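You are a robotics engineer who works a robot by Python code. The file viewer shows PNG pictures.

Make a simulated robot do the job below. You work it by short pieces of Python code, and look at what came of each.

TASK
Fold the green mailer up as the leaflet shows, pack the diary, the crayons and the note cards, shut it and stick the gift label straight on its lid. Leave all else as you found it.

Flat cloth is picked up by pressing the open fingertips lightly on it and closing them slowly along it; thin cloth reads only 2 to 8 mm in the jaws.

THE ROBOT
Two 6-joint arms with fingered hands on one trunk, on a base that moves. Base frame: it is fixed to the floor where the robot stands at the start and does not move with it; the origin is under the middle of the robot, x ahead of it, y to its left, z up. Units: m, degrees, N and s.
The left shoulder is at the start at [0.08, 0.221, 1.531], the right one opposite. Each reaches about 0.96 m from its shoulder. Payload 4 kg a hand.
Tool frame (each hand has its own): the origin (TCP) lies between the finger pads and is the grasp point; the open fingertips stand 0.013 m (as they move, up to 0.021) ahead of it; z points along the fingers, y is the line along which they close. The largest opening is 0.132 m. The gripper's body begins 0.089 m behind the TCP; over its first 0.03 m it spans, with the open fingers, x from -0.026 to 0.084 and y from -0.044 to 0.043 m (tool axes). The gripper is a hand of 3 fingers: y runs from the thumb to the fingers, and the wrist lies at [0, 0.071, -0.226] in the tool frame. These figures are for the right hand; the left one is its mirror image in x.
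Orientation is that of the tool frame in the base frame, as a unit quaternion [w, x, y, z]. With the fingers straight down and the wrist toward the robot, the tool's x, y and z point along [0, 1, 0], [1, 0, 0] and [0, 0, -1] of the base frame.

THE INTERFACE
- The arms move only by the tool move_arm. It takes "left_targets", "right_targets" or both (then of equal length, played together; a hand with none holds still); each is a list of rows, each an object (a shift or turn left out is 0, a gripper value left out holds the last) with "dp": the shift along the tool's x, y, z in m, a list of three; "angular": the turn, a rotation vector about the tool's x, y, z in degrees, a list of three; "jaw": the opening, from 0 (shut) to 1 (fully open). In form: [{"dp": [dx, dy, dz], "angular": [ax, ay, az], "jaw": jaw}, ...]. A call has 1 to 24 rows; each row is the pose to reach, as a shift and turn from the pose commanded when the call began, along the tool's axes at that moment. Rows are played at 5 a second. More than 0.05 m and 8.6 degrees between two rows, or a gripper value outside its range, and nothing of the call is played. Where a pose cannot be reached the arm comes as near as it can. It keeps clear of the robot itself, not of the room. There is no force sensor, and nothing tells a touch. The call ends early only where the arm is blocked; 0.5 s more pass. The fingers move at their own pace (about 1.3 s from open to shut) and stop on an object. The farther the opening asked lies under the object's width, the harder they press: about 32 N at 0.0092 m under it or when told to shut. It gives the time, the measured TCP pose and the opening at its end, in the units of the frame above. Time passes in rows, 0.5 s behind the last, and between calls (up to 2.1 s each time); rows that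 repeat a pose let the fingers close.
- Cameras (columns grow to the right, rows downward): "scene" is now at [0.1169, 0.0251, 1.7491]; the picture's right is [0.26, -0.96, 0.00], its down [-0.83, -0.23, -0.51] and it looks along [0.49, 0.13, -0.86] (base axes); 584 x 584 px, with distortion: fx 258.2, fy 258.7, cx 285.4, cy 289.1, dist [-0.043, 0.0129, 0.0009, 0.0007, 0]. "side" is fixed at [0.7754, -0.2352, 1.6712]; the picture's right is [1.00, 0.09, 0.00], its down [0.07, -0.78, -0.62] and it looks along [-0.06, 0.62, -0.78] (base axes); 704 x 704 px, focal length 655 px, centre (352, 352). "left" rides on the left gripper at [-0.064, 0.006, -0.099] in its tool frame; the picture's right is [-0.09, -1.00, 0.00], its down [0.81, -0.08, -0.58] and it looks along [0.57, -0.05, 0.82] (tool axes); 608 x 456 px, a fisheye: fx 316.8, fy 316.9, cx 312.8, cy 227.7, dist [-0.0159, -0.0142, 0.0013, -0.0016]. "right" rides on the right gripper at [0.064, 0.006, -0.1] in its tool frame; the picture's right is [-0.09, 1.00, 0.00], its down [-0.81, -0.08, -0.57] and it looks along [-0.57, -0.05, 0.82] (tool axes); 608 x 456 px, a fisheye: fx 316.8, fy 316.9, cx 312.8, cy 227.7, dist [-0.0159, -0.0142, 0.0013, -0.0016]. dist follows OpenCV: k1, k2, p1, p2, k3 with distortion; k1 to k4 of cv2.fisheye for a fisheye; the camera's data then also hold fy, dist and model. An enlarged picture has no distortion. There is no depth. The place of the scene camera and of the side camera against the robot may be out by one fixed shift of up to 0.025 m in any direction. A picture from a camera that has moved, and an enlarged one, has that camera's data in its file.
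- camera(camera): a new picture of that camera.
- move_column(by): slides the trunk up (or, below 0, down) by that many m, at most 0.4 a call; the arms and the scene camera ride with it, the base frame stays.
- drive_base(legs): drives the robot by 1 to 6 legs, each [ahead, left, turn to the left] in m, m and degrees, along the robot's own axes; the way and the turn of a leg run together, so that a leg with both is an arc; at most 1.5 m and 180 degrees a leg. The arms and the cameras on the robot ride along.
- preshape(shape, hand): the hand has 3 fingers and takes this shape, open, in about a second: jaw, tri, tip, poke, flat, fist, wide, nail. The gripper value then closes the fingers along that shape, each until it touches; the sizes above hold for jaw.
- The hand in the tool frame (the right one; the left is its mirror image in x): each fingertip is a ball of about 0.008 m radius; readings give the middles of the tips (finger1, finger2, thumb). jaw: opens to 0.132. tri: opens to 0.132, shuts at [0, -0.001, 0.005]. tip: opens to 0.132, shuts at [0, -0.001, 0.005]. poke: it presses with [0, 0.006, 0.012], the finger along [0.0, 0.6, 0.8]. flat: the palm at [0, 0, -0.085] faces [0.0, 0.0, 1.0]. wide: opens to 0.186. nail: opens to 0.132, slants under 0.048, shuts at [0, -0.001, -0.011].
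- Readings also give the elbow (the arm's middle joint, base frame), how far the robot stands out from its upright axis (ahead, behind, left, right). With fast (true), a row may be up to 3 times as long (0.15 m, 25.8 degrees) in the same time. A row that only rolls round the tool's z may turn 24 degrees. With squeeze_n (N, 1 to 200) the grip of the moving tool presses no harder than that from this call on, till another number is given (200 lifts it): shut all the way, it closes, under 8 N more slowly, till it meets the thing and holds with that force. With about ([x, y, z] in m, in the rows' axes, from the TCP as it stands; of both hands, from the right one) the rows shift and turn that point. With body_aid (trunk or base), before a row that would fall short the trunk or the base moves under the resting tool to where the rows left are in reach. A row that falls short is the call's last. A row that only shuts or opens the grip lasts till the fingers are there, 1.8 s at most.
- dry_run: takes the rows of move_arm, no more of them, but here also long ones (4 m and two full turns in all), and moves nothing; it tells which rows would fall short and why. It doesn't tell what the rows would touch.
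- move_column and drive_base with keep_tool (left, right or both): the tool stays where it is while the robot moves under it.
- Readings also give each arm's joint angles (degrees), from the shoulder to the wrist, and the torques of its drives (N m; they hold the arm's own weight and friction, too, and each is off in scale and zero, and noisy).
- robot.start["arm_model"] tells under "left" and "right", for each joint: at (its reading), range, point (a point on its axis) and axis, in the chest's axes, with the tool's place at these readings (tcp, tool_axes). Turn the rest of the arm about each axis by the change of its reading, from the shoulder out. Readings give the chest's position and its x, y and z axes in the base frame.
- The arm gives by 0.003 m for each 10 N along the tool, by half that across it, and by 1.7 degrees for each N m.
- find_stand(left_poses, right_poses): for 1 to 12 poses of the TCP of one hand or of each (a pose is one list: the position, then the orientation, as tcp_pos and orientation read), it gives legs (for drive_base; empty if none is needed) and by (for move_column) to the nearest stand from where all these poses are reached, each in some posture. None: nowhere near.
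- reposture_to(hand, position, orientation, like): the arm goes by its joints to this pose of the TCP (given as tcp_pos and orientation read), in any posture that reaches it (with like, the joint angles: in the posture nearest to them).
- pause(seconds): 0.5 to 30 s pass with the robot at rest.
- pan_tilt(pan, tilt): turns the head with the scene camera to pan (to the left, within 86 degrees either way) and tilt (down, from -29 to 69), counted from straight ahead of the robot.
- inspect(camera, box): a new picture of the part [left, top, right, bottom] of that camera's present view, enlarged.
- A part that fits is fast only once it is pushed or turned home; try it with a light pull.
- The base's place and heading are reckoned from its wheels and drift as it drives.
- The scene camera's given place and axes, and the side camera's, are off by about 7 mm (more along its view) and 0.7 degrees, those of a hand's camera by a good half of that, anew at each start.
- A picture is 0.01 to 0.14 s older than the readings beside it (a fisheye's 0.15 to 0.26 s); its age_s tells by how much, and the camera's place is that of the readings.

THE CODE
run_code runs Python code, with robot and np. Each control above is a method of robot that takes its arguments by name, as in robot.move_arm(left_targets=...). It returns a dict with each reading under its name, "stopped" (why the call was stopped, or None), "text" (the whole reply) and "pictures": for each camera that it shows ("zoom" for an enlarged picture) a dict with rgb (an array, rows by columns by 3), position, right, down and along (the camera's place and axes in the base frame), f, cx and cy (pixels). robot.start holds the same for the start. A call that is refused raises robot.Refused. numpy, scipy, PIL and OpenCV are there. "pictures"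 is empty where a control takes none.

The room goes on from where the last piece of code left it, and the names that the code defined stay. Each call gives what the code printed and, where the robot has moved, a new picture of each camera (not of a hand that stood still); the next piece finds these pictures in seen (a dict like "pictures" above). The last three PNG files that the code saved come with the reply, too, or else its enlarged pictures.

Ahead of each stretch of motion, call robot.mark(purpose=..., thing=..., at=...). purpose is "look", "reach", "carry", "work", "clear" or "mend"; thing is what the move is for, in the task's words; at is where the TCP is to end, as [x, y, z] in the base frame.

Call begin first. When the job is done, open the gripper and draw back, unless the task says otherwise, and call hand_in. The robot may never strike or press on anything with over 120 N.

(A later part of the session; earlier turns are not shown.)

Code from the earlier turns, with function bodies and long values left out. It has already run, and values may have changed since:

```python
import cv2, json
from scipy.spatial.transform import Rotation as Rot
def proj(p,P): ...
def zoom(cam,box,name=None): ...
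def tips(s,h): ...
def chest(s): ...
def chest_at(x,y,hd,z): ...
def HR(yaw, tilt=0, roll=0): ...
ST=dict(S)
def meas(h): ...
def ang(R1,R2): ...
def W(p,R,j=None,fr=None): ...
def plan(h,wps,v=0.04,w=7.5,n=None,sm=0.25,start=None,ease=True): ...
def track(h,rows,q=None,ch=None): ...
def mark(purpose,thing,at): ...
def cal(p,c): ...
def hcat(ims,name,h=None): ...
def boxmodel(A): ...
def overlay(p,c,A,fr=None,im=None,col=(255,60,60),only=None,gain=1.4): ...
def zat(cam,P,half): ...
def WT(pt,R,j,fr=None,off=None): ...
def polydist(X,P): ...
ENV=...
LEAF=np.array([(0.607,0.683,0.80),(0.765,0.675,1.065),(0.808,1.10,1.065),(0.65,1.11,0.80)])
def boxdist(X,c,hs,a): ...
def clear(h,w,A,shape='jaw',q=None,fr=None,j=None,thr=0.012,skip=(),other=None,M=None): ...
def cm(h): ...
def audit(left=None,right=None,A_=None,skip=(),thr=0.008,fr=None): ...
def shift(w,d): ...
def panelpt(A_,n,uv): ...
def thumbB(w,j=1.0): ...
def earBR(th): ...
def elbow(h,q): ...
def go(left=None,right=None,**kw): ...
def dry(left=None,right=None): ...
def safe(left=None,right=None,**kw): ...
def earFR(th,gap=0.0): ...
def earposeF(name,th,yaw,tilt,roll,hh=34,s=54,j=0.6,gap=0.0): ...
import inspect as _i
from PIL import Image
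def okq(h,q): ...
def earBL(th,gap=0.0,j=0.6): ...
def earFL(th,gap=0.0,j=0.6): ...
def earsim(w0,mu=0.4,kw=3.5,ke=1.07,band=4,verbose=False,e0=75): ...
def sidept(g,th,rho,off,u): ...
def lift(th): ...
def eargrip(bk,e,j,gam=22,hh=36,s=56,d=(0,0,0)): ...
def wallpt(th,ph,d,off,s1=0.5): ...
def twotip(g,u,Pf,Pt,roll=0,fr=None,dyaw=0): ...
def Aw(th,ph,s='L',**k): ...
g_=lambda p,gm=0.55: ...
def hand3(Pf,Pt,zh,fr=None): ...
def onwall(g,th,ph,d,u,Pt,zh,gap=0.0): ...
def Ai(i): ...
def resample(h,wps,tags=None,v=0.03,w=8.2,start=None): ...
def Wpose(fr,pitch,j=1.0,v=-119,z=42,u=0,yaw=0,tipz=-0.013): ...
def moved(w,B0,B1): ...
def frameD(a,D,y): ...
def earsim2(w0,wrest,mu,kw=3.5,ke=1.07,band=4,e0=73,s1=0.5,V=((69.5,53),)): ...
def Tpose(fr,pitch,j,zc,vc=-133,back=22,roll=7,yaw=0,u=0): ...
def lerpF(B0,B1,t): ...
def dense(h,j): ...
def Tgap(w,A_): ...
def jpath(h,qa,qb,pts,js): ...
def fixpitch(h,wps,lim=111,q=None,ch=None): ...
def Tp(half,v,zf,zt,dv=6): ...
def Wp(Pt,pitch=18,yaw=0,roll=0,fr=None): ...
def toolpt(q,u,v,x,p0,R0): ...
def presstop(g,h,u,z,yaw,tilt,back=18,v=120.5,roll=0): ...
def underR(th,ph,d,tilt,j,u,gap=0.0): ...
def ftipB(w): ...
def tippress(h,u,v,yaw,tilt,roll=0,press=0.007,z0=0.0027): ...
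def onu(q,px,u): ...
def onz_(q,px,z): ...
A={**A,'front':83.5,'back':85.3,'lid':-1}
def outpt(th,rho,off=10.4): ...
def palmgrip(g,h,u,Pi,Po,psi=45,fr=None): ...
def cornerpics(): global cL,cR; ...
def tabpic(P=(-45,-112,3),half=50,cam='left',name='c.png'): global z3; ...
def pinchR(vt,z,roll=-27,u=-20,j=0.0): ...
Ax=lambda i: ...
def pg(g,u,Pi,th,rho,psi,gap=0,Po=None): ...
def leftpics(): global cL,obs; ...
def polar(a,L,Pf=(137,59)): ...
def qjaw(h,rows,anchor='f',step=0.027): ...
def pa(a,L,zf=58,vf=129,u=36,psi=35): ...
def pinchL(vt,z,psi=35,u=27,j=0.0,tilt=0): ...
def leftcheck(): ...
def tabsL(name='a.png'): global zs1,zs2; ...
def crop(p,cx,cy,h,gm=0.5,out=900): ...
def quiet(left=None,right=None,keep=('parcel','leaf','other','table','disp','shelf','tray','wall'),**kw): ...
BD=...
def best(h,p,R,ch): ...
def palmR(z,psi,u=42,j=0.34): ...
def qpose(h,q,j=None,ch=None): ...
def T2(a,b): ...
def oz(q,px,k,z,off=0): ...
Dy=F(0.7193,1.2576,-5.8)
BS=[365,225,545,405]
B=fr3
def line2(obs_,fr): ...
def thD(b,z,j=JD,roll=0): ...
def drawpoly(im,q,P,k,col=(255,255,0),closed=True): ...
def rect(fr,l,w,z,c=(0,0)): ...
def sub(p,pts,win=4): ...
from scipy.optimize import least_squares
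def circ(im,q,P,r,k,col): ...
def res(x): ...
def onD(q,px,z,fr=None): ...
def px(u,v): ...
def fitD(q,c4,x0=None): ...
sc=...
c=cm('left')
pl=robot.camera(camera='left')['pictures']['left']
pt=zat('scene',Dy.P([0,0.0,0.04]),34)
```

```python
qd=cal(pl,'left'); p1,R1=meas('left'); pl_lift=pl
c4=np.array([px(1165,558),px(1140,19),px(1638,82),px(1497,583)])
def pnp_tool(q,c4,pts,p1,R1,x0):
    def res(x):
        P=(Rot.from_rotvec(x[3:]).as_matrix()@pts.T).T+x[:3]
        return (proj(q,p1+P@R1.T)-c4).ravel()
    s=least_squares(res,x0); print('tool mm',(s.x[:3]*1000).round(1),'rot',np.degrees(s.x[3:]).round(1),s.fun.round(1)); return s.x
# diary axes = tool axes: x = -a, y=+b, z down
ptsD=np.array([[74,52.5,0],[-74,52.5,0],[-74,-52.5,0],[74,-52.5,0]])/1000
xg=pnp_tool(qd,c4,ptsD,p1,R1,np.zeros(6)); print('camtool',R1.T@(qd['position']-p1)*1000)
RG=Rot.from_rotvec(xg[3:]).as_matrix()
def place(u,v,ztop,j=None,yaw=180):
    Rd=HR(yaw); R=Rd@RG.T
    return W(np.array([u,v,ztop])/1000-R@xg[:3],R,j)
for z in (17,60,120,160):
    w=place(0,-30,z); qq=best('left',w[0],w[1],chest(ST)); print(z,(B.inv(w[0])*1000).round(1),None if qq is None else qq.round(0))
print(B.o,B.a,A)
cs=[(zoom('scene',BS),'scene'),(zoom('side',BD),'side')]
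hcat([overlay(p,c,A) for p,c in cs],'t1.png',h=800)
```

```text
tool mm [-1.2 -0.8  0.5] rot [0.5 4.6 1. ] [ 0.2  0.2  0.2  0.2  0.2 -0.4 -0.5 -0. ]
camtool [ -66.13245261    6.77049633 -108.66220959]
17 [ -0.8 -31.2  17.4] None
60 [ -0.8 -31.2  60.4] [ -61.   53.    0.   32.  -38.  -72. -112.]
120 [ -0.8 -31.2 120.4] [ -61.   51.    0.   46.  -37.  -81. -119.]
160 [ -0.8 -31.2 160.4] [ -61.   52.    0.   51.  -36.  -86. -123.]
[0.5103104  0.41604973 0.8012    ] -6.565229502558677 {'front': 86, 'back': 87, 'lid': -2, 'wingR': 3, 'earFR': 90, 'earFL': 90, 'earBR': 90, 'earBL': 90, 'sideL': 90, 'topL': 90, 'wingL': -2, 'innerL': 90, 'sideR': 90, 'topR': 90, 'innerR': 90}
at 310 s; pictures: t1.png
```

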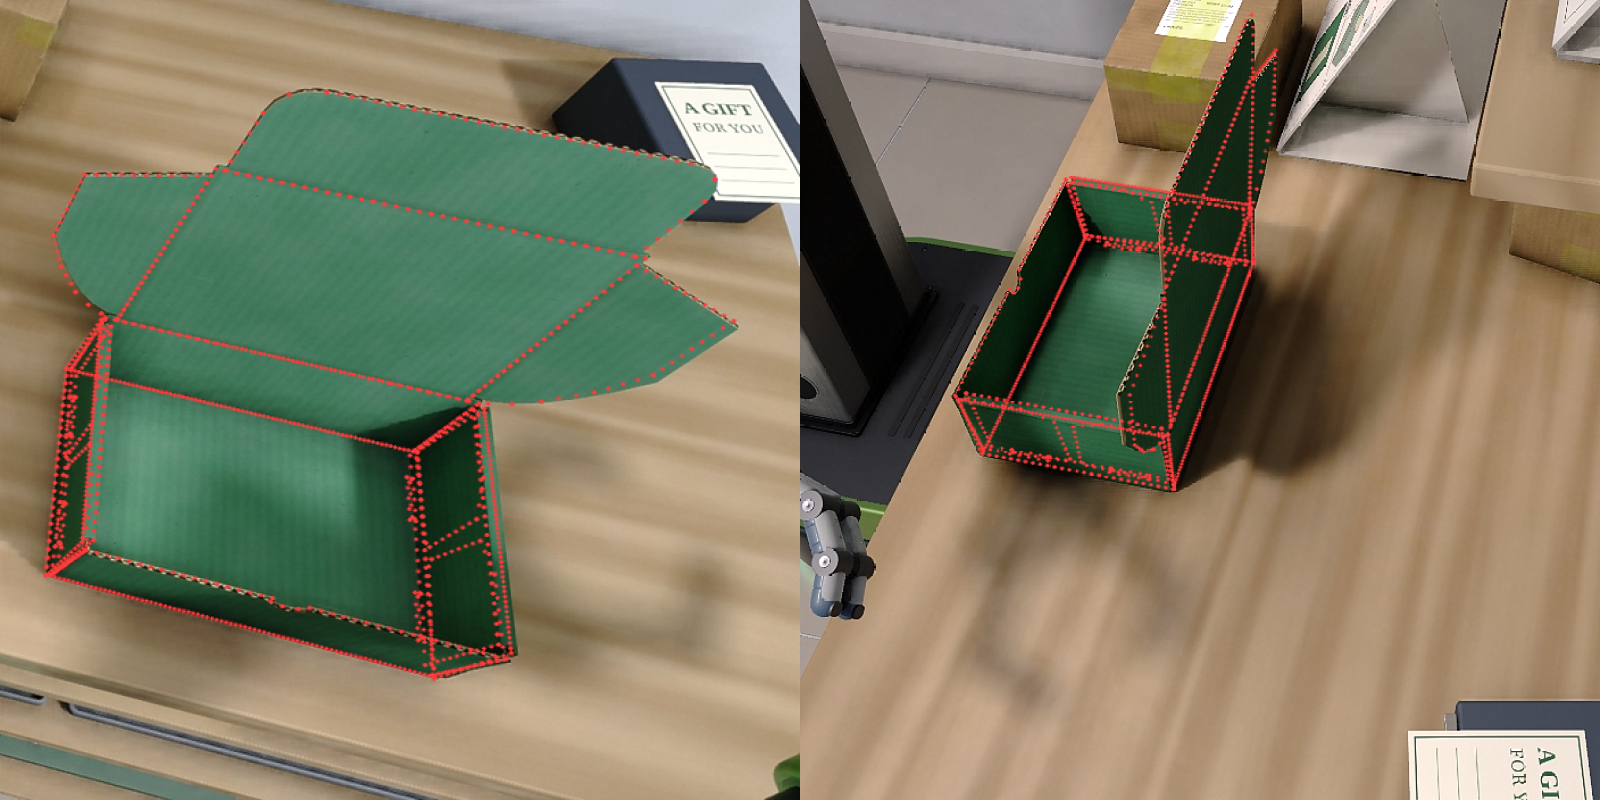

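```python
print(ST['trunk travel left (down, up)'],ST['chest position']); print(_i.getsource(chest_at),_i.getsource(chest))
c0,C0=chest(ST)
for dz in (-0.03,-0.05,-0.07):
    ch=(c0+[0,0,dz],C0); out=[]
    for w in (place(0,-30,17),place(0,-30,120),W([0,-0.015,0.028],HR(180)),W([0,0.077,0.016],HR(180)),W([-0.04,0.138,0.016],HR(-90),None,Dy),W([-0.137,0.062,0.016],HR(-90),None,Dy)):
        qq=best('left',w[0],w[1],ch); out.append(None if qq is None else qq.round(0)[[0,1,3,4,5,6]].astype(int).tolist())
    print(dz,out)
```

```text
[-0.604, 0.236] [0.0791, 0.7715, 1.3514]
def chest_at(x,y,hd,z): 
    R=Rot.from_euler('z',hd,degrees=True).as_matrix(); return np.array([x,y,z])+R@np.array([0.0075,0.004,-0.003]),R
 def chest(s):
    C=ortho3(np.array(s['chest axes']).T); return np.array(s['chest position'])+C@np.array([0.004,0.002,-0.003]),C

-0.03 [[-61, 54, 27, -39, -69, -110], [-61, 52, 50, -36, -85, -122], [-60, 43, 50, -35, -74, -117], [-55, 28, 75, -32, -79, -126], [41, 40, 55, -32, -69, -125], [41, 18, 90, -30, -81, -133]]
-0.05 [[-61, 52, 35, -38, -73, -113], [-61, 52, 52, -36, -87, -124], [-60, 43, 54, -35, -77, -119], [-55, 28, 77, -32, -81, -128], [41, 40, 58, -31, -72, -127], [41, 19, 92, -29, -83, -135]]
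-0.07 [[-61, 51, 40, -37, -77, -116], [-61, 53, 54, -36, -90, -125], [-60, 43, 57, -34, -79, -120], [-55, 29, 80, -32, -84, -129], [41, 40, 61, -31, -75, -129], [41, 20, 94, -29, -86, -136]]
at 310 s; pictures: none, as the robot has not moved
```

```python
def objclear(rows,xg,half,A_=None):
    Rg=Rot.from_rotvec(xg[3:]).as_matrix(); g=np.array([[x,y,z] for x in np.linspace(-1,1,7) for y in np.linspace(-1,1,5) for z in (0,2)])*np.array(half)/1000
    M={k:B.P(P) for k,P in boxmodel(A_ or A).items() if not k.startswith(('slot','base'))}; out={}
    for i,(p,R,j) in enumerate(rows):
        X=p+(xg[:3]+g@Rg.T)@R.T; D={n:polydist(X,P).min() for n,P in M.items()}
        for n,(c,hs,a) in ENV.items(): D[n]=boxdist(X,np.array(c),np.array(hs),a).min()
        D['leaf']=polydist(X,LEAF).min()
        for n,d in D.items():
            if d<0.045 and (n not in out or d*1000<out[n][0]): out[n]=(int(d*1000),i)
    print('  load near:',out)
def bez(ctrl,n=30):
    from scipy.interpolate import BSpline
    c=np.array(ctrl,float); k=min(3,len(c)-1); t=np.r_[[0]*k,np.linspace(0,1,len(c)-k+1),[1]*k]
    P=BSpline(t,c,k)(np.linspace(0,1,400)); s=np.r_[0,np.cumsum(np.linalg.norm(np.diff(P,axis=0),axis=1))]
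    return np.array([np.interp(np.linspace(0,s[-1],n+1)[1:],s,P[:,i]) for i in range(3)]).T
def swing(h,mids,w,turn=(0,1),jw=(0,1),v=0.045,wd=8.0,start=None,n=30,rv=None):
    st=start or cm(h); P=bez([st[0]]+list(mids)+[w[0]],n); t=np.arange(1,n+1)/n
    f=lambda t,a,b:np.clip((t-a)/(b-a),0,1)
    rv=Rot.from_matrix(w[1]@st[1].T).as_rotvec() if rv is None else rv
    j1=st[2] if w[2] is None else w[2]
    return plan(h,[[p,Rot.from_rotvec(rv*f(x,*turn)).as_matrix()@st[1],st[2]+(j1-st[2])*f(x,*jw)] for p,x in zip(P,t)],v=v,w=wd,start=start)
wE=place(0,-30,160)
rows=fixpitch('left',swing('left',[[0.66,1.26,0.95],[0.53,1.13,0.985],[0.49,0.85,0.985],[0.485,0.55,0.98]],wE,turn=(0.02,0.85)))
for r,(q,e) in zip(rows,track('left',rows)): print(r[0].round(3),q.round(0)[[0,1,3,4,5,6]])
print(audit(left=rows,thr=0.015),dry(left=rows)); objclear(rows,xg,(74,52.5,7))
```

```text
[0.703 1.274 0.862] [  42.   38.   60.   38. -111.   67.]
[0.681 1.263 0.896] [  43.   28.   82.   42. -109.   78.]
[0.655 1.243 0.926] [  44.   22.   97.   45. -109.   87.]
[0.626 1.217 0.948] [  44.   16.  108.   48. -109.   95.]
[0.599 1.184 0.963] [  44.   11.  117.   50. -109.  101.]
[0.574 1.148 0.972] [  42.    6.  125.   51. -109.  108.]
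[0.553 1.109 0.977] [  38.    3.  132.   49. -110.  114.]
[0.536 1.067 0.98 ] [  32.    0.  136.   46. -110.  121.]
[0.523 1.024 0.983] [  24.   -1.  139.   41. -111.  129.]
[0.513 0.98  0.984] [  15.   -2.  141.   34. -110.  139.]
[0.506 0.936 0.984] [   4.   -3.  143.   25. -106.  148.]
[0.501 0.891 0.984] [  -7.   -4.  144.   16. -102.  157.]
[0.497 0.846 0.984] [ -17.   -2.  142.    6. -100.  167.]
[0.494 0.801 0.984] [ -27.    0.  139.   -3. -100.  176.]
[0.492 0.756 0.983] [ -35.    4.  135.  -11. -100.  185.]
[0.49  0.711 0.982] [ -41.    8.  129.  -18. -100.  193.]
[0.49  0.666 0.981] [ -47.   13.  122.  -24. -101.  200.]
[0.49  0.621 0.979] [ -51.   18.  114.  -29. -101.  207.]
[0.491 0.577 0.977] [ -54.   24.  105.  -33. -101.  214.]
[0.493 0.532 0.974] [ -56.   29.   95.  -35. -100.  221.]
[0.496 0.487 0.971] [-58.  35.  84. -36. -98. 225.]
[0.5   0.442 0.967] [-60.  41.  72. -36. -94. 230.]
[0.504 0.401 0.963] [-61.  48.  58. -36. -89. 235.]
[0.506 0.385 0.962] [-61.  52.  51. -36. -86. 237.]
left 24 rows; min margin -65 err 0.0 min elbow 51.0 max step 22.0 end [-61.  52.  51. -36. -86. 237.]
  near (mm,row): {}
  STEP too long left 0.04499887507933179 11.710183208151747
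  LIMIT left
DRY: left hand would fall short: row 14, 15, 16, 17, 18, 19, 20, 21, 22, 23, 24 (row 14: joint 6 at its end (1 is at the shoulder); short by 0.016 m and 2.0 degrees; another posture of the arm reaches the last pose; with body_aid the robot looks for a place from which the rows are in reach)
left fingertips at the last pose, as now bent (base frame): [[0.449, 0.403, 0.957], [0.447, 0.379, 0.955], [0.565, 0.38, 0.956]]
False False
  load near: {'lid': (37, 23), 'wingR': (39, 23)}
at 310 s; pictures: scene, side
```

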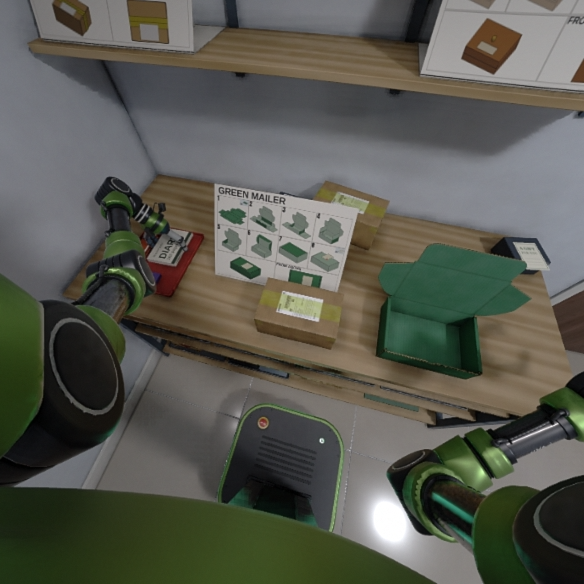

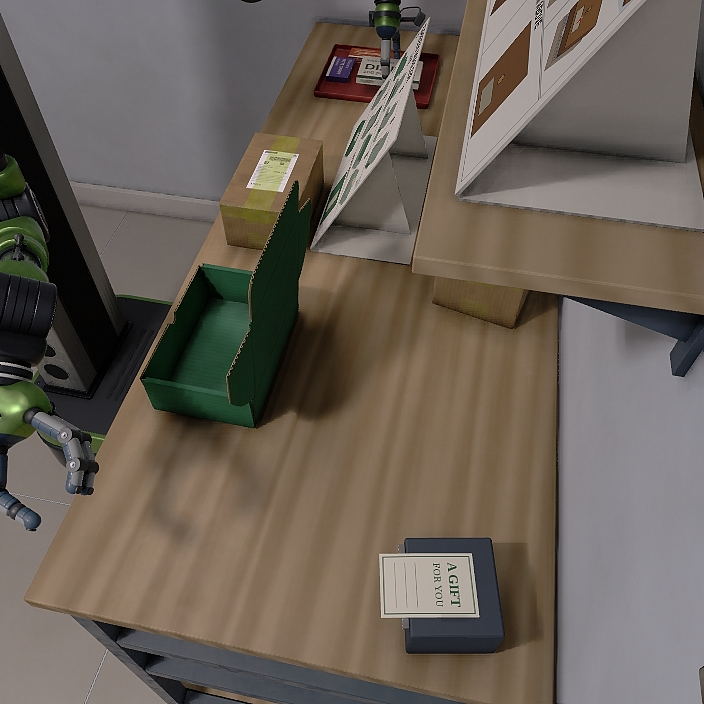

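```python
def fixrows(h,rows,lim=111,wd=8.2):
    r=fixpitch(h,rows,lim); return resample(h,r,v=0.049,w=wd+0.3)[0]
wE=place(0,0,112,yaw=90)
rows=swing('left',[[0.66,1.245,0.93],[0.55,1.12,0.965],[0.50,0.85,0.965],[0.485,0.56,0.96]],wE,turn=(0.02,0.85))
r2=fixrows('left',rows)
for r,(q,e) in zip(r2,track('left',r2)): print(r[0].round(3),q.round(0)[[0,1,3,4,5,6]],round(ang(r[1],wE[1]),1))
print(audit(left=r2,thr=0.015),dry(left=r2)); objclear(r2,xg,(74,52.5,7))
dn=plan('left',[place(2.5,0,60,yaw=90),place(2.5,0,17,yaw=90)],start=r2[-1][:2]+[0.66],v=0.02)
for r,(q,e) in zip(dn,track('left',dn,q=track('left',r2)[-1][0])): print(r[0].round(3),q.round(0)[[0,1,3,4,5,6]],clear('left',r,A,'jaw',q,j=0.80,thr=0.015))
objclear(dn,xg,(74,52.5,7))
```

```text
[0.704 1.272 0.859] [  42.   38.   59.   38. -111.   66.] 10.1
[0.693 1.264 0.874] [  42.   32.   72.   40. -110.   72.] 15.2
[0.682 1.256 0.888] [  42.   27.   83.   41. -109.   76.] 20.6
[0.655 1.231 0.914] [  42.   19.   99.   43. -108.   81.] 27.2
[0.628 1.2   0.933] [  43.   12.  110.   47. -107.   86.] 31.1
[0.603 1.166 0.946] [  42.    6.  119.   49. -107.   89.] 33.0
[0.58  1.128 0.953] [  41.    1.  126.   52. -107.   92.] 33.1
[0.561 1.087 0.958] [  38.   -3.  131.   53. -107.   95.] 31.7
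[0.546 1.045 0.961] [  33.   -6.  135.   53. -107.   98.] 28.7
[0.533 1.002 0.963] [  26.   -7.  138.   52. -108.  102.] 24.5
[0.524 0.958 0.964] [  18.   -7.  139.   50. -109.  107.] 19.3
[0.516 0.914 0.964] [   9.   -6.  139.   48. -110.  112.] 13.8
[0.51  0.869 0.964] [  -0.   -3.  137.   45. -110.  118.] 8.6
[0.505 0.824 0.964] [  -9.    0.  134.   42. -111.  124.] 3.9
[0.501 0.779 0.963] [ -17.    4.  130.   39. -110.  129.] 0.7
[0.497 0.735 0.962] [ -24.    6.  127.   35. -107.  132.] 0.6
[0.495 0.69  0.96 ] [ -30.    9.  123.   32. -103.  135.] 0.4
[0.494 0.645 0.957] [ -36.   12.  118.   29. -100.  138.] 0.3
[0.494 0.6   0.952] [-40.  16. 112.  27. -96. 139.] 0.1
[0.495 0.556 0.946] [-44.  20. 105.  24. -92. 141.] 0.0
[0.498 0.511 0.938] [-47.  24.  96.  23. -87. 141.] 0.0
[0.502 0.468 0.928] [-49.  29.  86.  22. -82. 141.] 0.0
[0.507 0.43  0.918] [-51.  34.  76.  21. -76. 141.] 0.0
[0.509 0.417 0.914] [-51.  36.  72.  21. -74. 141.] 0.0
left 24 rows; min margin 4 err 0.0 min elbow 59.0 max step 16.0 end [-51.  36.  72.  21. -74. 141.]
  near (mm,row): {}
True True
  load near: {'parcel': (26, 9), 'lid': (11, 23), 'wingL': (28, 21), 'sideL': (41, 21), 'topL': (38, 21), 'innerL': (38, 21), 'front': (23, 23), 'back': (22, 23), 'earBL': (42, 21), 'earFL': (41, 21)}
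[0.51  0.417 0.906] [-51.  36.  71.  21. -73. 140.] {}
[0.51  0.417 0.886] [-51.  35.  69.  22. -71. 139.] {}
[0.511 0.417 0.866] [-51.  35.  66.  22. -68. 138.] {'cam/lid': 14}
[0.512 0.417 0.846] [-51.  35.  63.  23. -65. 136.] {'cam/lid': 12}
[0.512 0.417 0.827] [-51.  35.  60.  23. -62. 135.] {'ttip/base': 9, 'ftip/base': 9, 'cam/lid': 10, 'ttip/table': 12, 'ftip/table': 12}
[0.512 0.417 0.819] [-51.  35.  58.  23. -60. 134.] {'ttip/base': 1, 'ftip/base': 1, 'cam/lid': 9, 'ttip/table': 4, 'ftip/table': 4}
  load near: {'front': (8, 5), 'back': (3, 5), 'lid': (9, 1)}
at 310 s; pictures: scene, side
```

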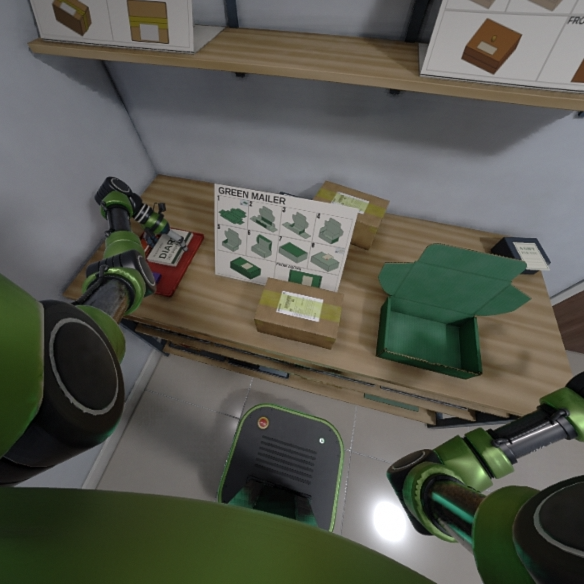

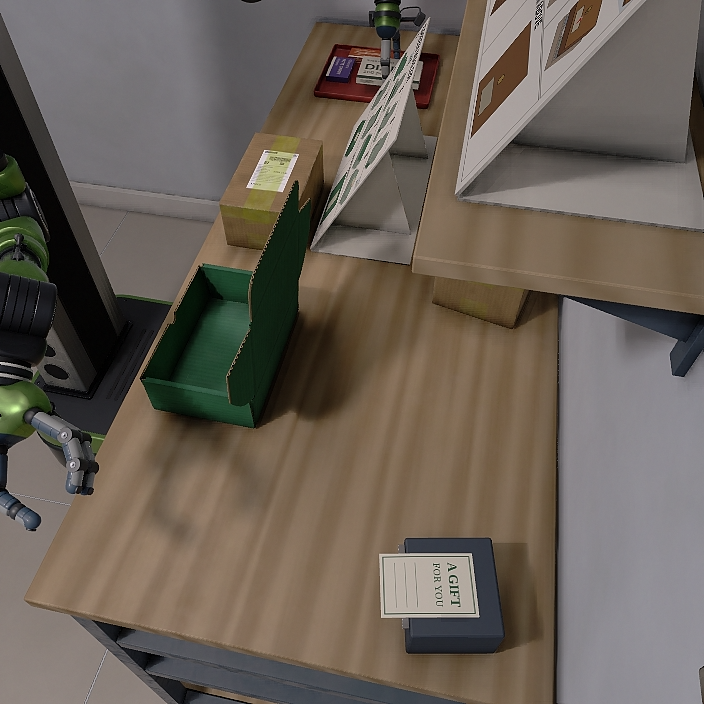

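```python
wE=place(-2,0,108,yaw=90)
rows=swing('left',[[0.665,1.25,0.935],[0.55,1.12,0.972],[0.50,0.85,0.97],[0.483,0.56,0.96]],wE,turn=(0.02,0.85),v=0.046)
r2=fixrows('left',rows)
objclear(r2,xg,(74,52.5,7))
if quiet(left=r2):
    mark('carry','the diary',place(2.5,0,17,yaw=90)[0]); r=go(left=r2)
pl=robot.camera(camera='left')['pictures']['left']; p1,R1=meas('left'); ql=cal(pl,'left')
im=overlay(pl,'left',A,gain=2.0); im=cv2.resize(im,None,fx=2.2,fy=2.2,interpolation=cv2.INTER_CUBIC)
PD=lambda p,R,z=0: p+(xg[:3]+(ptsD+[0,0,z])@RG.T)@R.T
drawpoly(im,ql,PD(p1,R1),2.2); Image.fromarray(im).save('t1.png')
cs=[(zoom('scene',BS),'scene'),(zoom('side',BD),'side')]; ims=[]
for p,c in cs:
    im=overlay(p,c,A,only=('front','back','base')); drawpoly(im,cal(p,c),PD(p1,R1),1); ims.append(im)
hcat(ims,'t2.png',h=900)
```

```text
load near: {'parcel': (32, 9), 'front': (19, 23), 'lid': (13, 23), 'earFL': (41, 21), 'wingL': (32, 21), 'sideL': (42, 21), 'topL': (37, 21), 'innerL': (37, 21), 'back': (20, 23), 'earBL': (42, 21)}
left 24 rows; min margin 4 err 0.0 min elbow 57.0 max step 17.0 end [-52.  36.  72.  21. -74. 141.]
  near {}
left B [ -2.8  -1.3 107. ] err(mm,B) [ 0.4 -2.  -1.4] ang 0.21 open 0.1011 q [-52.  35.  72.  21. -73. 141.] tq [ 1.3 20.2 10.3  0.6  0.5  0. ]
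   tips B [[8.3, 56.8, 103.3], [-15.1, 57.1, 101.6], [-0.6, -60.1, 101.3]]
at 315 s; pictures: scene, left, side, t1.png, t2.png
```

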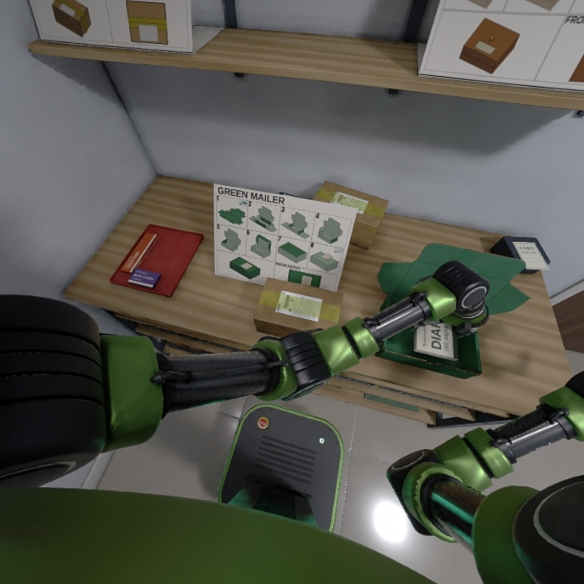

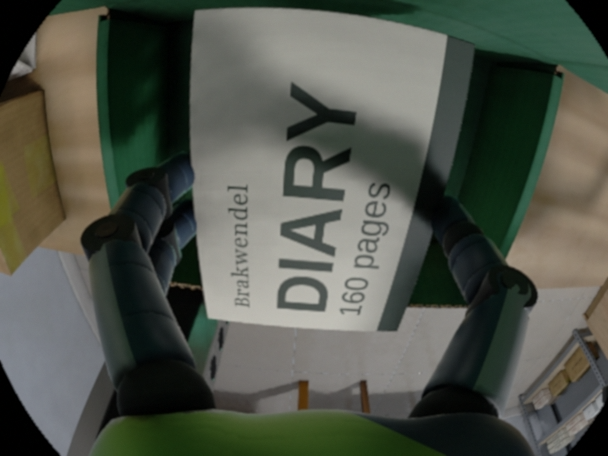

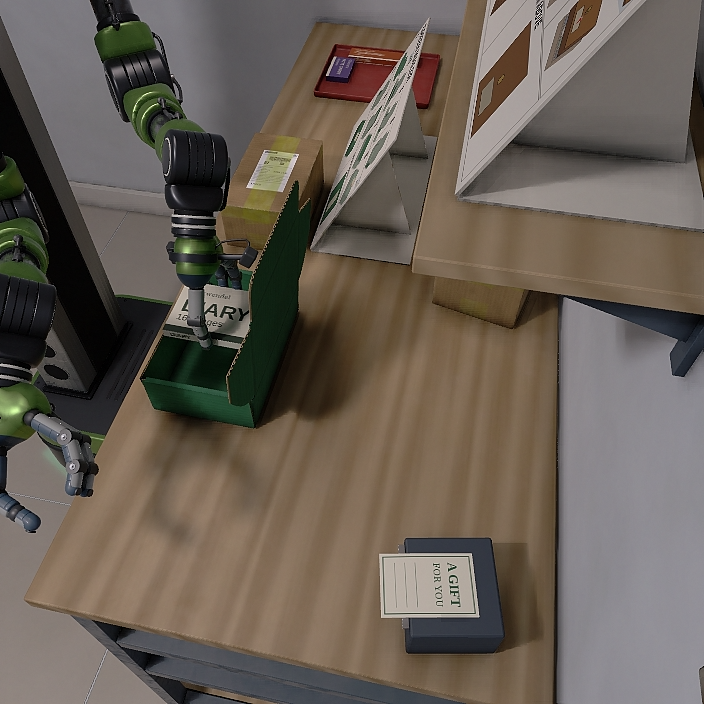

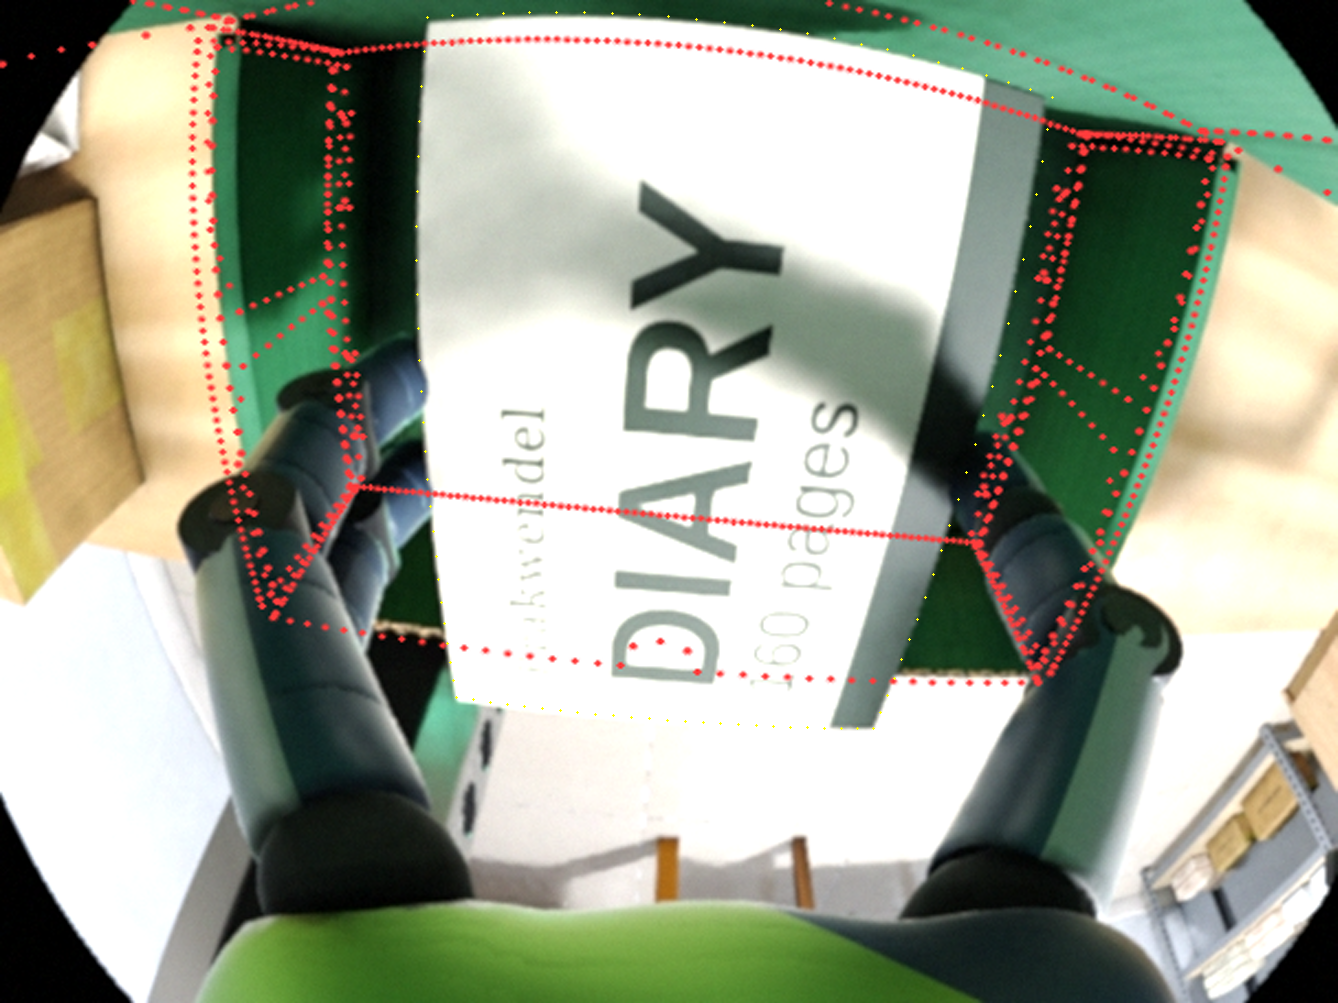

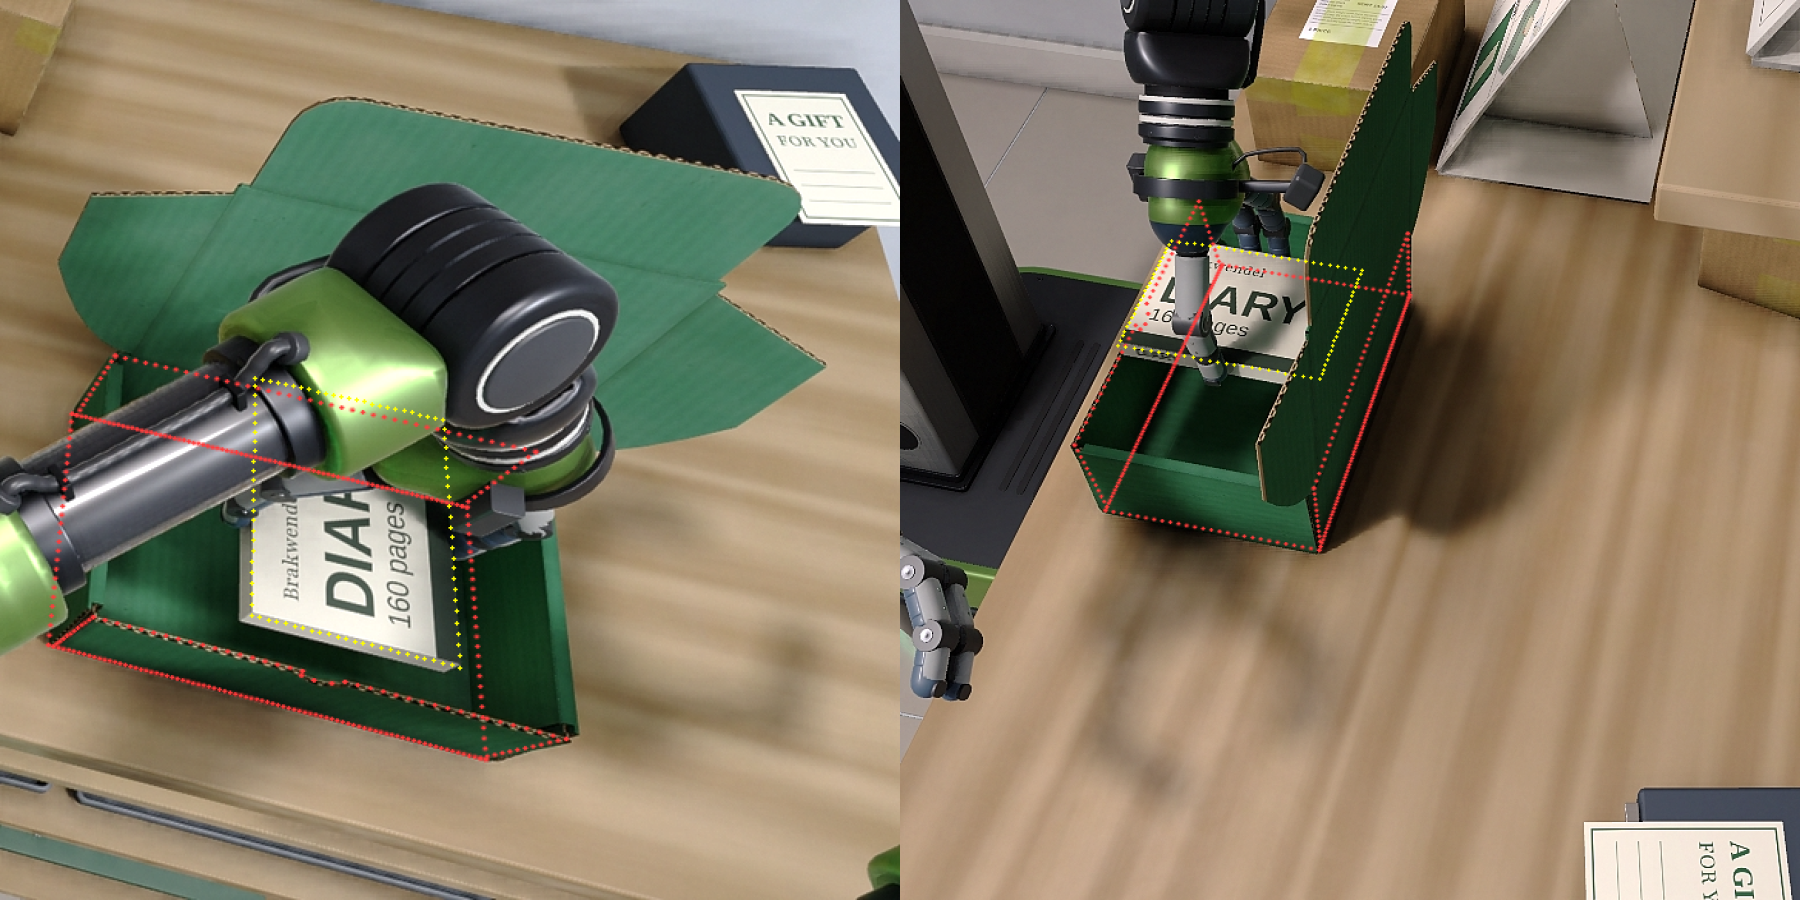

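```python
dn=plan('left',[place(1,-2,75,yaw=90),place(2.5,-3,35,yaw=90)],v=0.02,ease=False)+[place(2.5,-3,z,j=0.66,yaw=90) for z in (25,20,17.6)]
if quiet(left=dn):
    mark('carry','the diary',dn[-1][0]); r=go(left=dn)
pl=robot.camera(camera='left')['pictures']['left']; p1,R1=meas('left'); ql=cal(pl,'left')
im=np.clip((pl['rgb']/255.)**0.6*255,0,255).astype(np.uint8); im=cv2.resize(im,None,fx=2.2,fy=2.2,interpolation=cv2.INTER_CUBIC)
drawpoly(im,ql,PD(p1,R1),2.2); Image.fromarray(im).save('t1.png')
cs=[(zoom('scene',BS),'scene'),(zoom('side',BD),'side')]; ims=[]
for p,c in cs:
    im=overlay(p,c,A,only=('front','back','base')); ims.append(im)
hcat(ims,'t2.png',h=900)
```

```text
left 7 rows; min margin 32 err 0.0 min elbow 58.0 max step 3.0 end [-51.  35.  58.  24. -60. 134.]
  near {'l:ttip/table': (5, 6), 'l:ftip/table': (4, 6)}
left B [ 1.  -3.8 18.3] err(mm,B) [-0.3 -1.5  0.3] ang 0.42 open 0.1011 q [-51.  35.  58.  23. -60. 134.] tq [ 2.3 19.  10.2  0.4  0.1  0.2]
   tips B [[12.1, 54.3, 14.5], [-11.3, 54.6, 12.8], [2.2, -63.3, 14.5]]
at 317 s; pictures: scene, left, side, t1.png, t2.png
```

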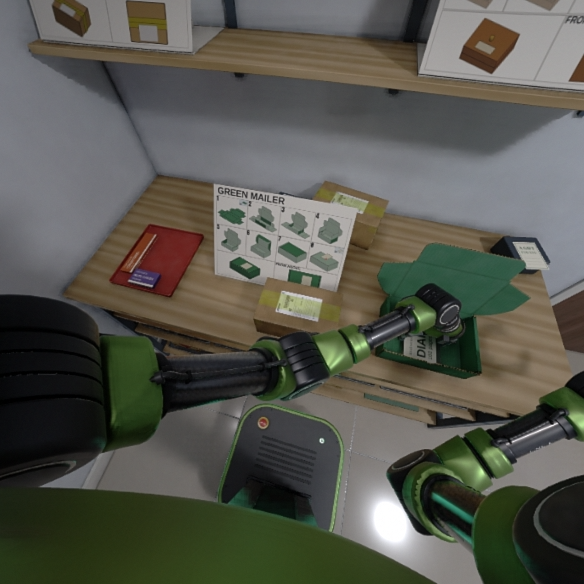

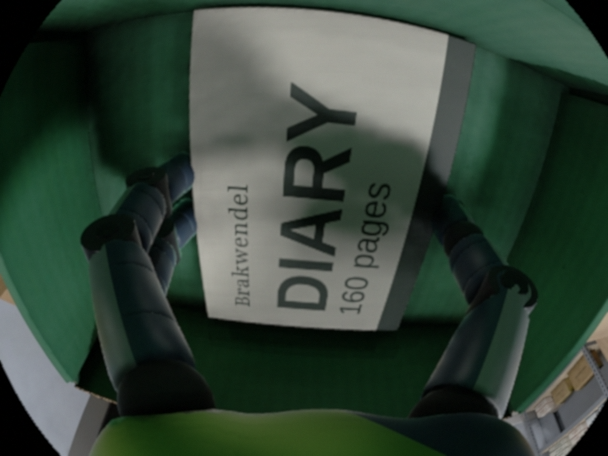

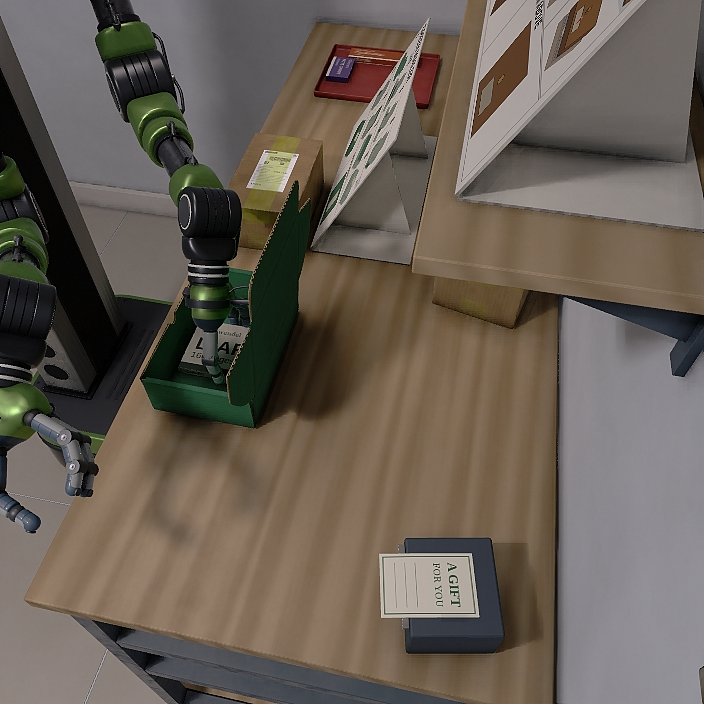

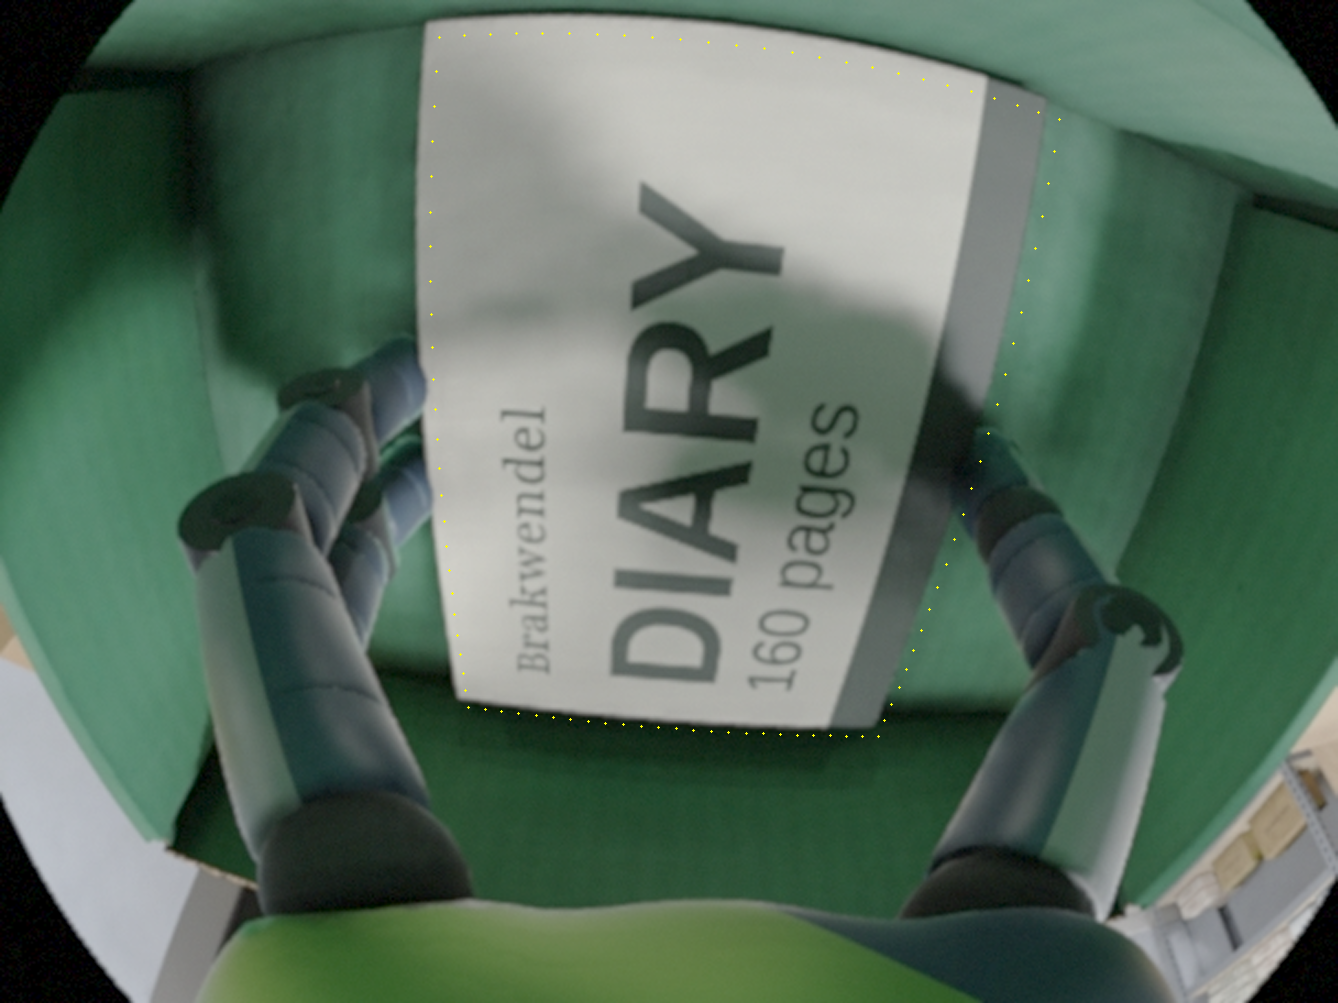

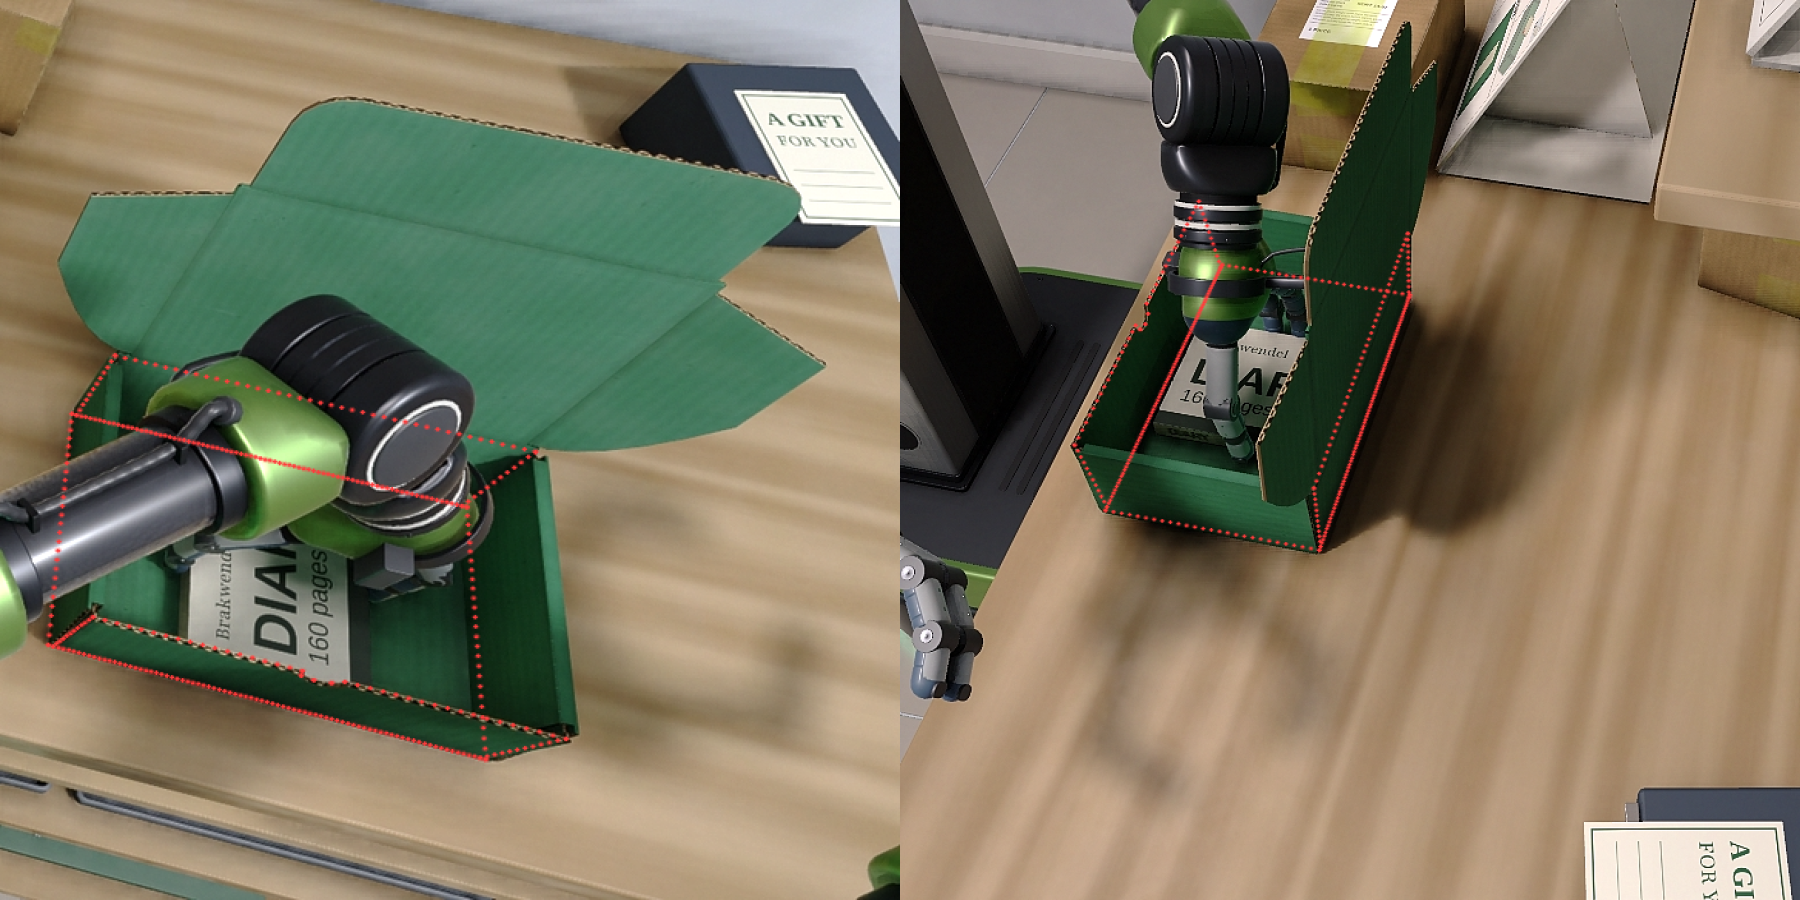

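```python
pt=zat('scene',np.array([0.67,1.37,0.81]),42); qs=cal(pt,'scene')
pd2=zat('side',np.array([0.67,1.36,0.81]),50); qsd=cal(pd2,'side')
hcat([cv2.resize(np.clip(pt['rgb']*1.5,0,255).astype(np.uint8),(1000,1000),interpolation=cv2.INTER_CUBIC),cv2.resize(np.clip(pd2['rgb']*1.3,0,255).astype(np.uint8),(1000,1000),interpolation=cv2.INTER_CUBIC)],'t1.png')
print(pt['rgb'].shape,pd2['rgb'].shape)
```

```text
(584, 584, 3) (704, 704, 3)
at 317 s; pictures: t1.png
```

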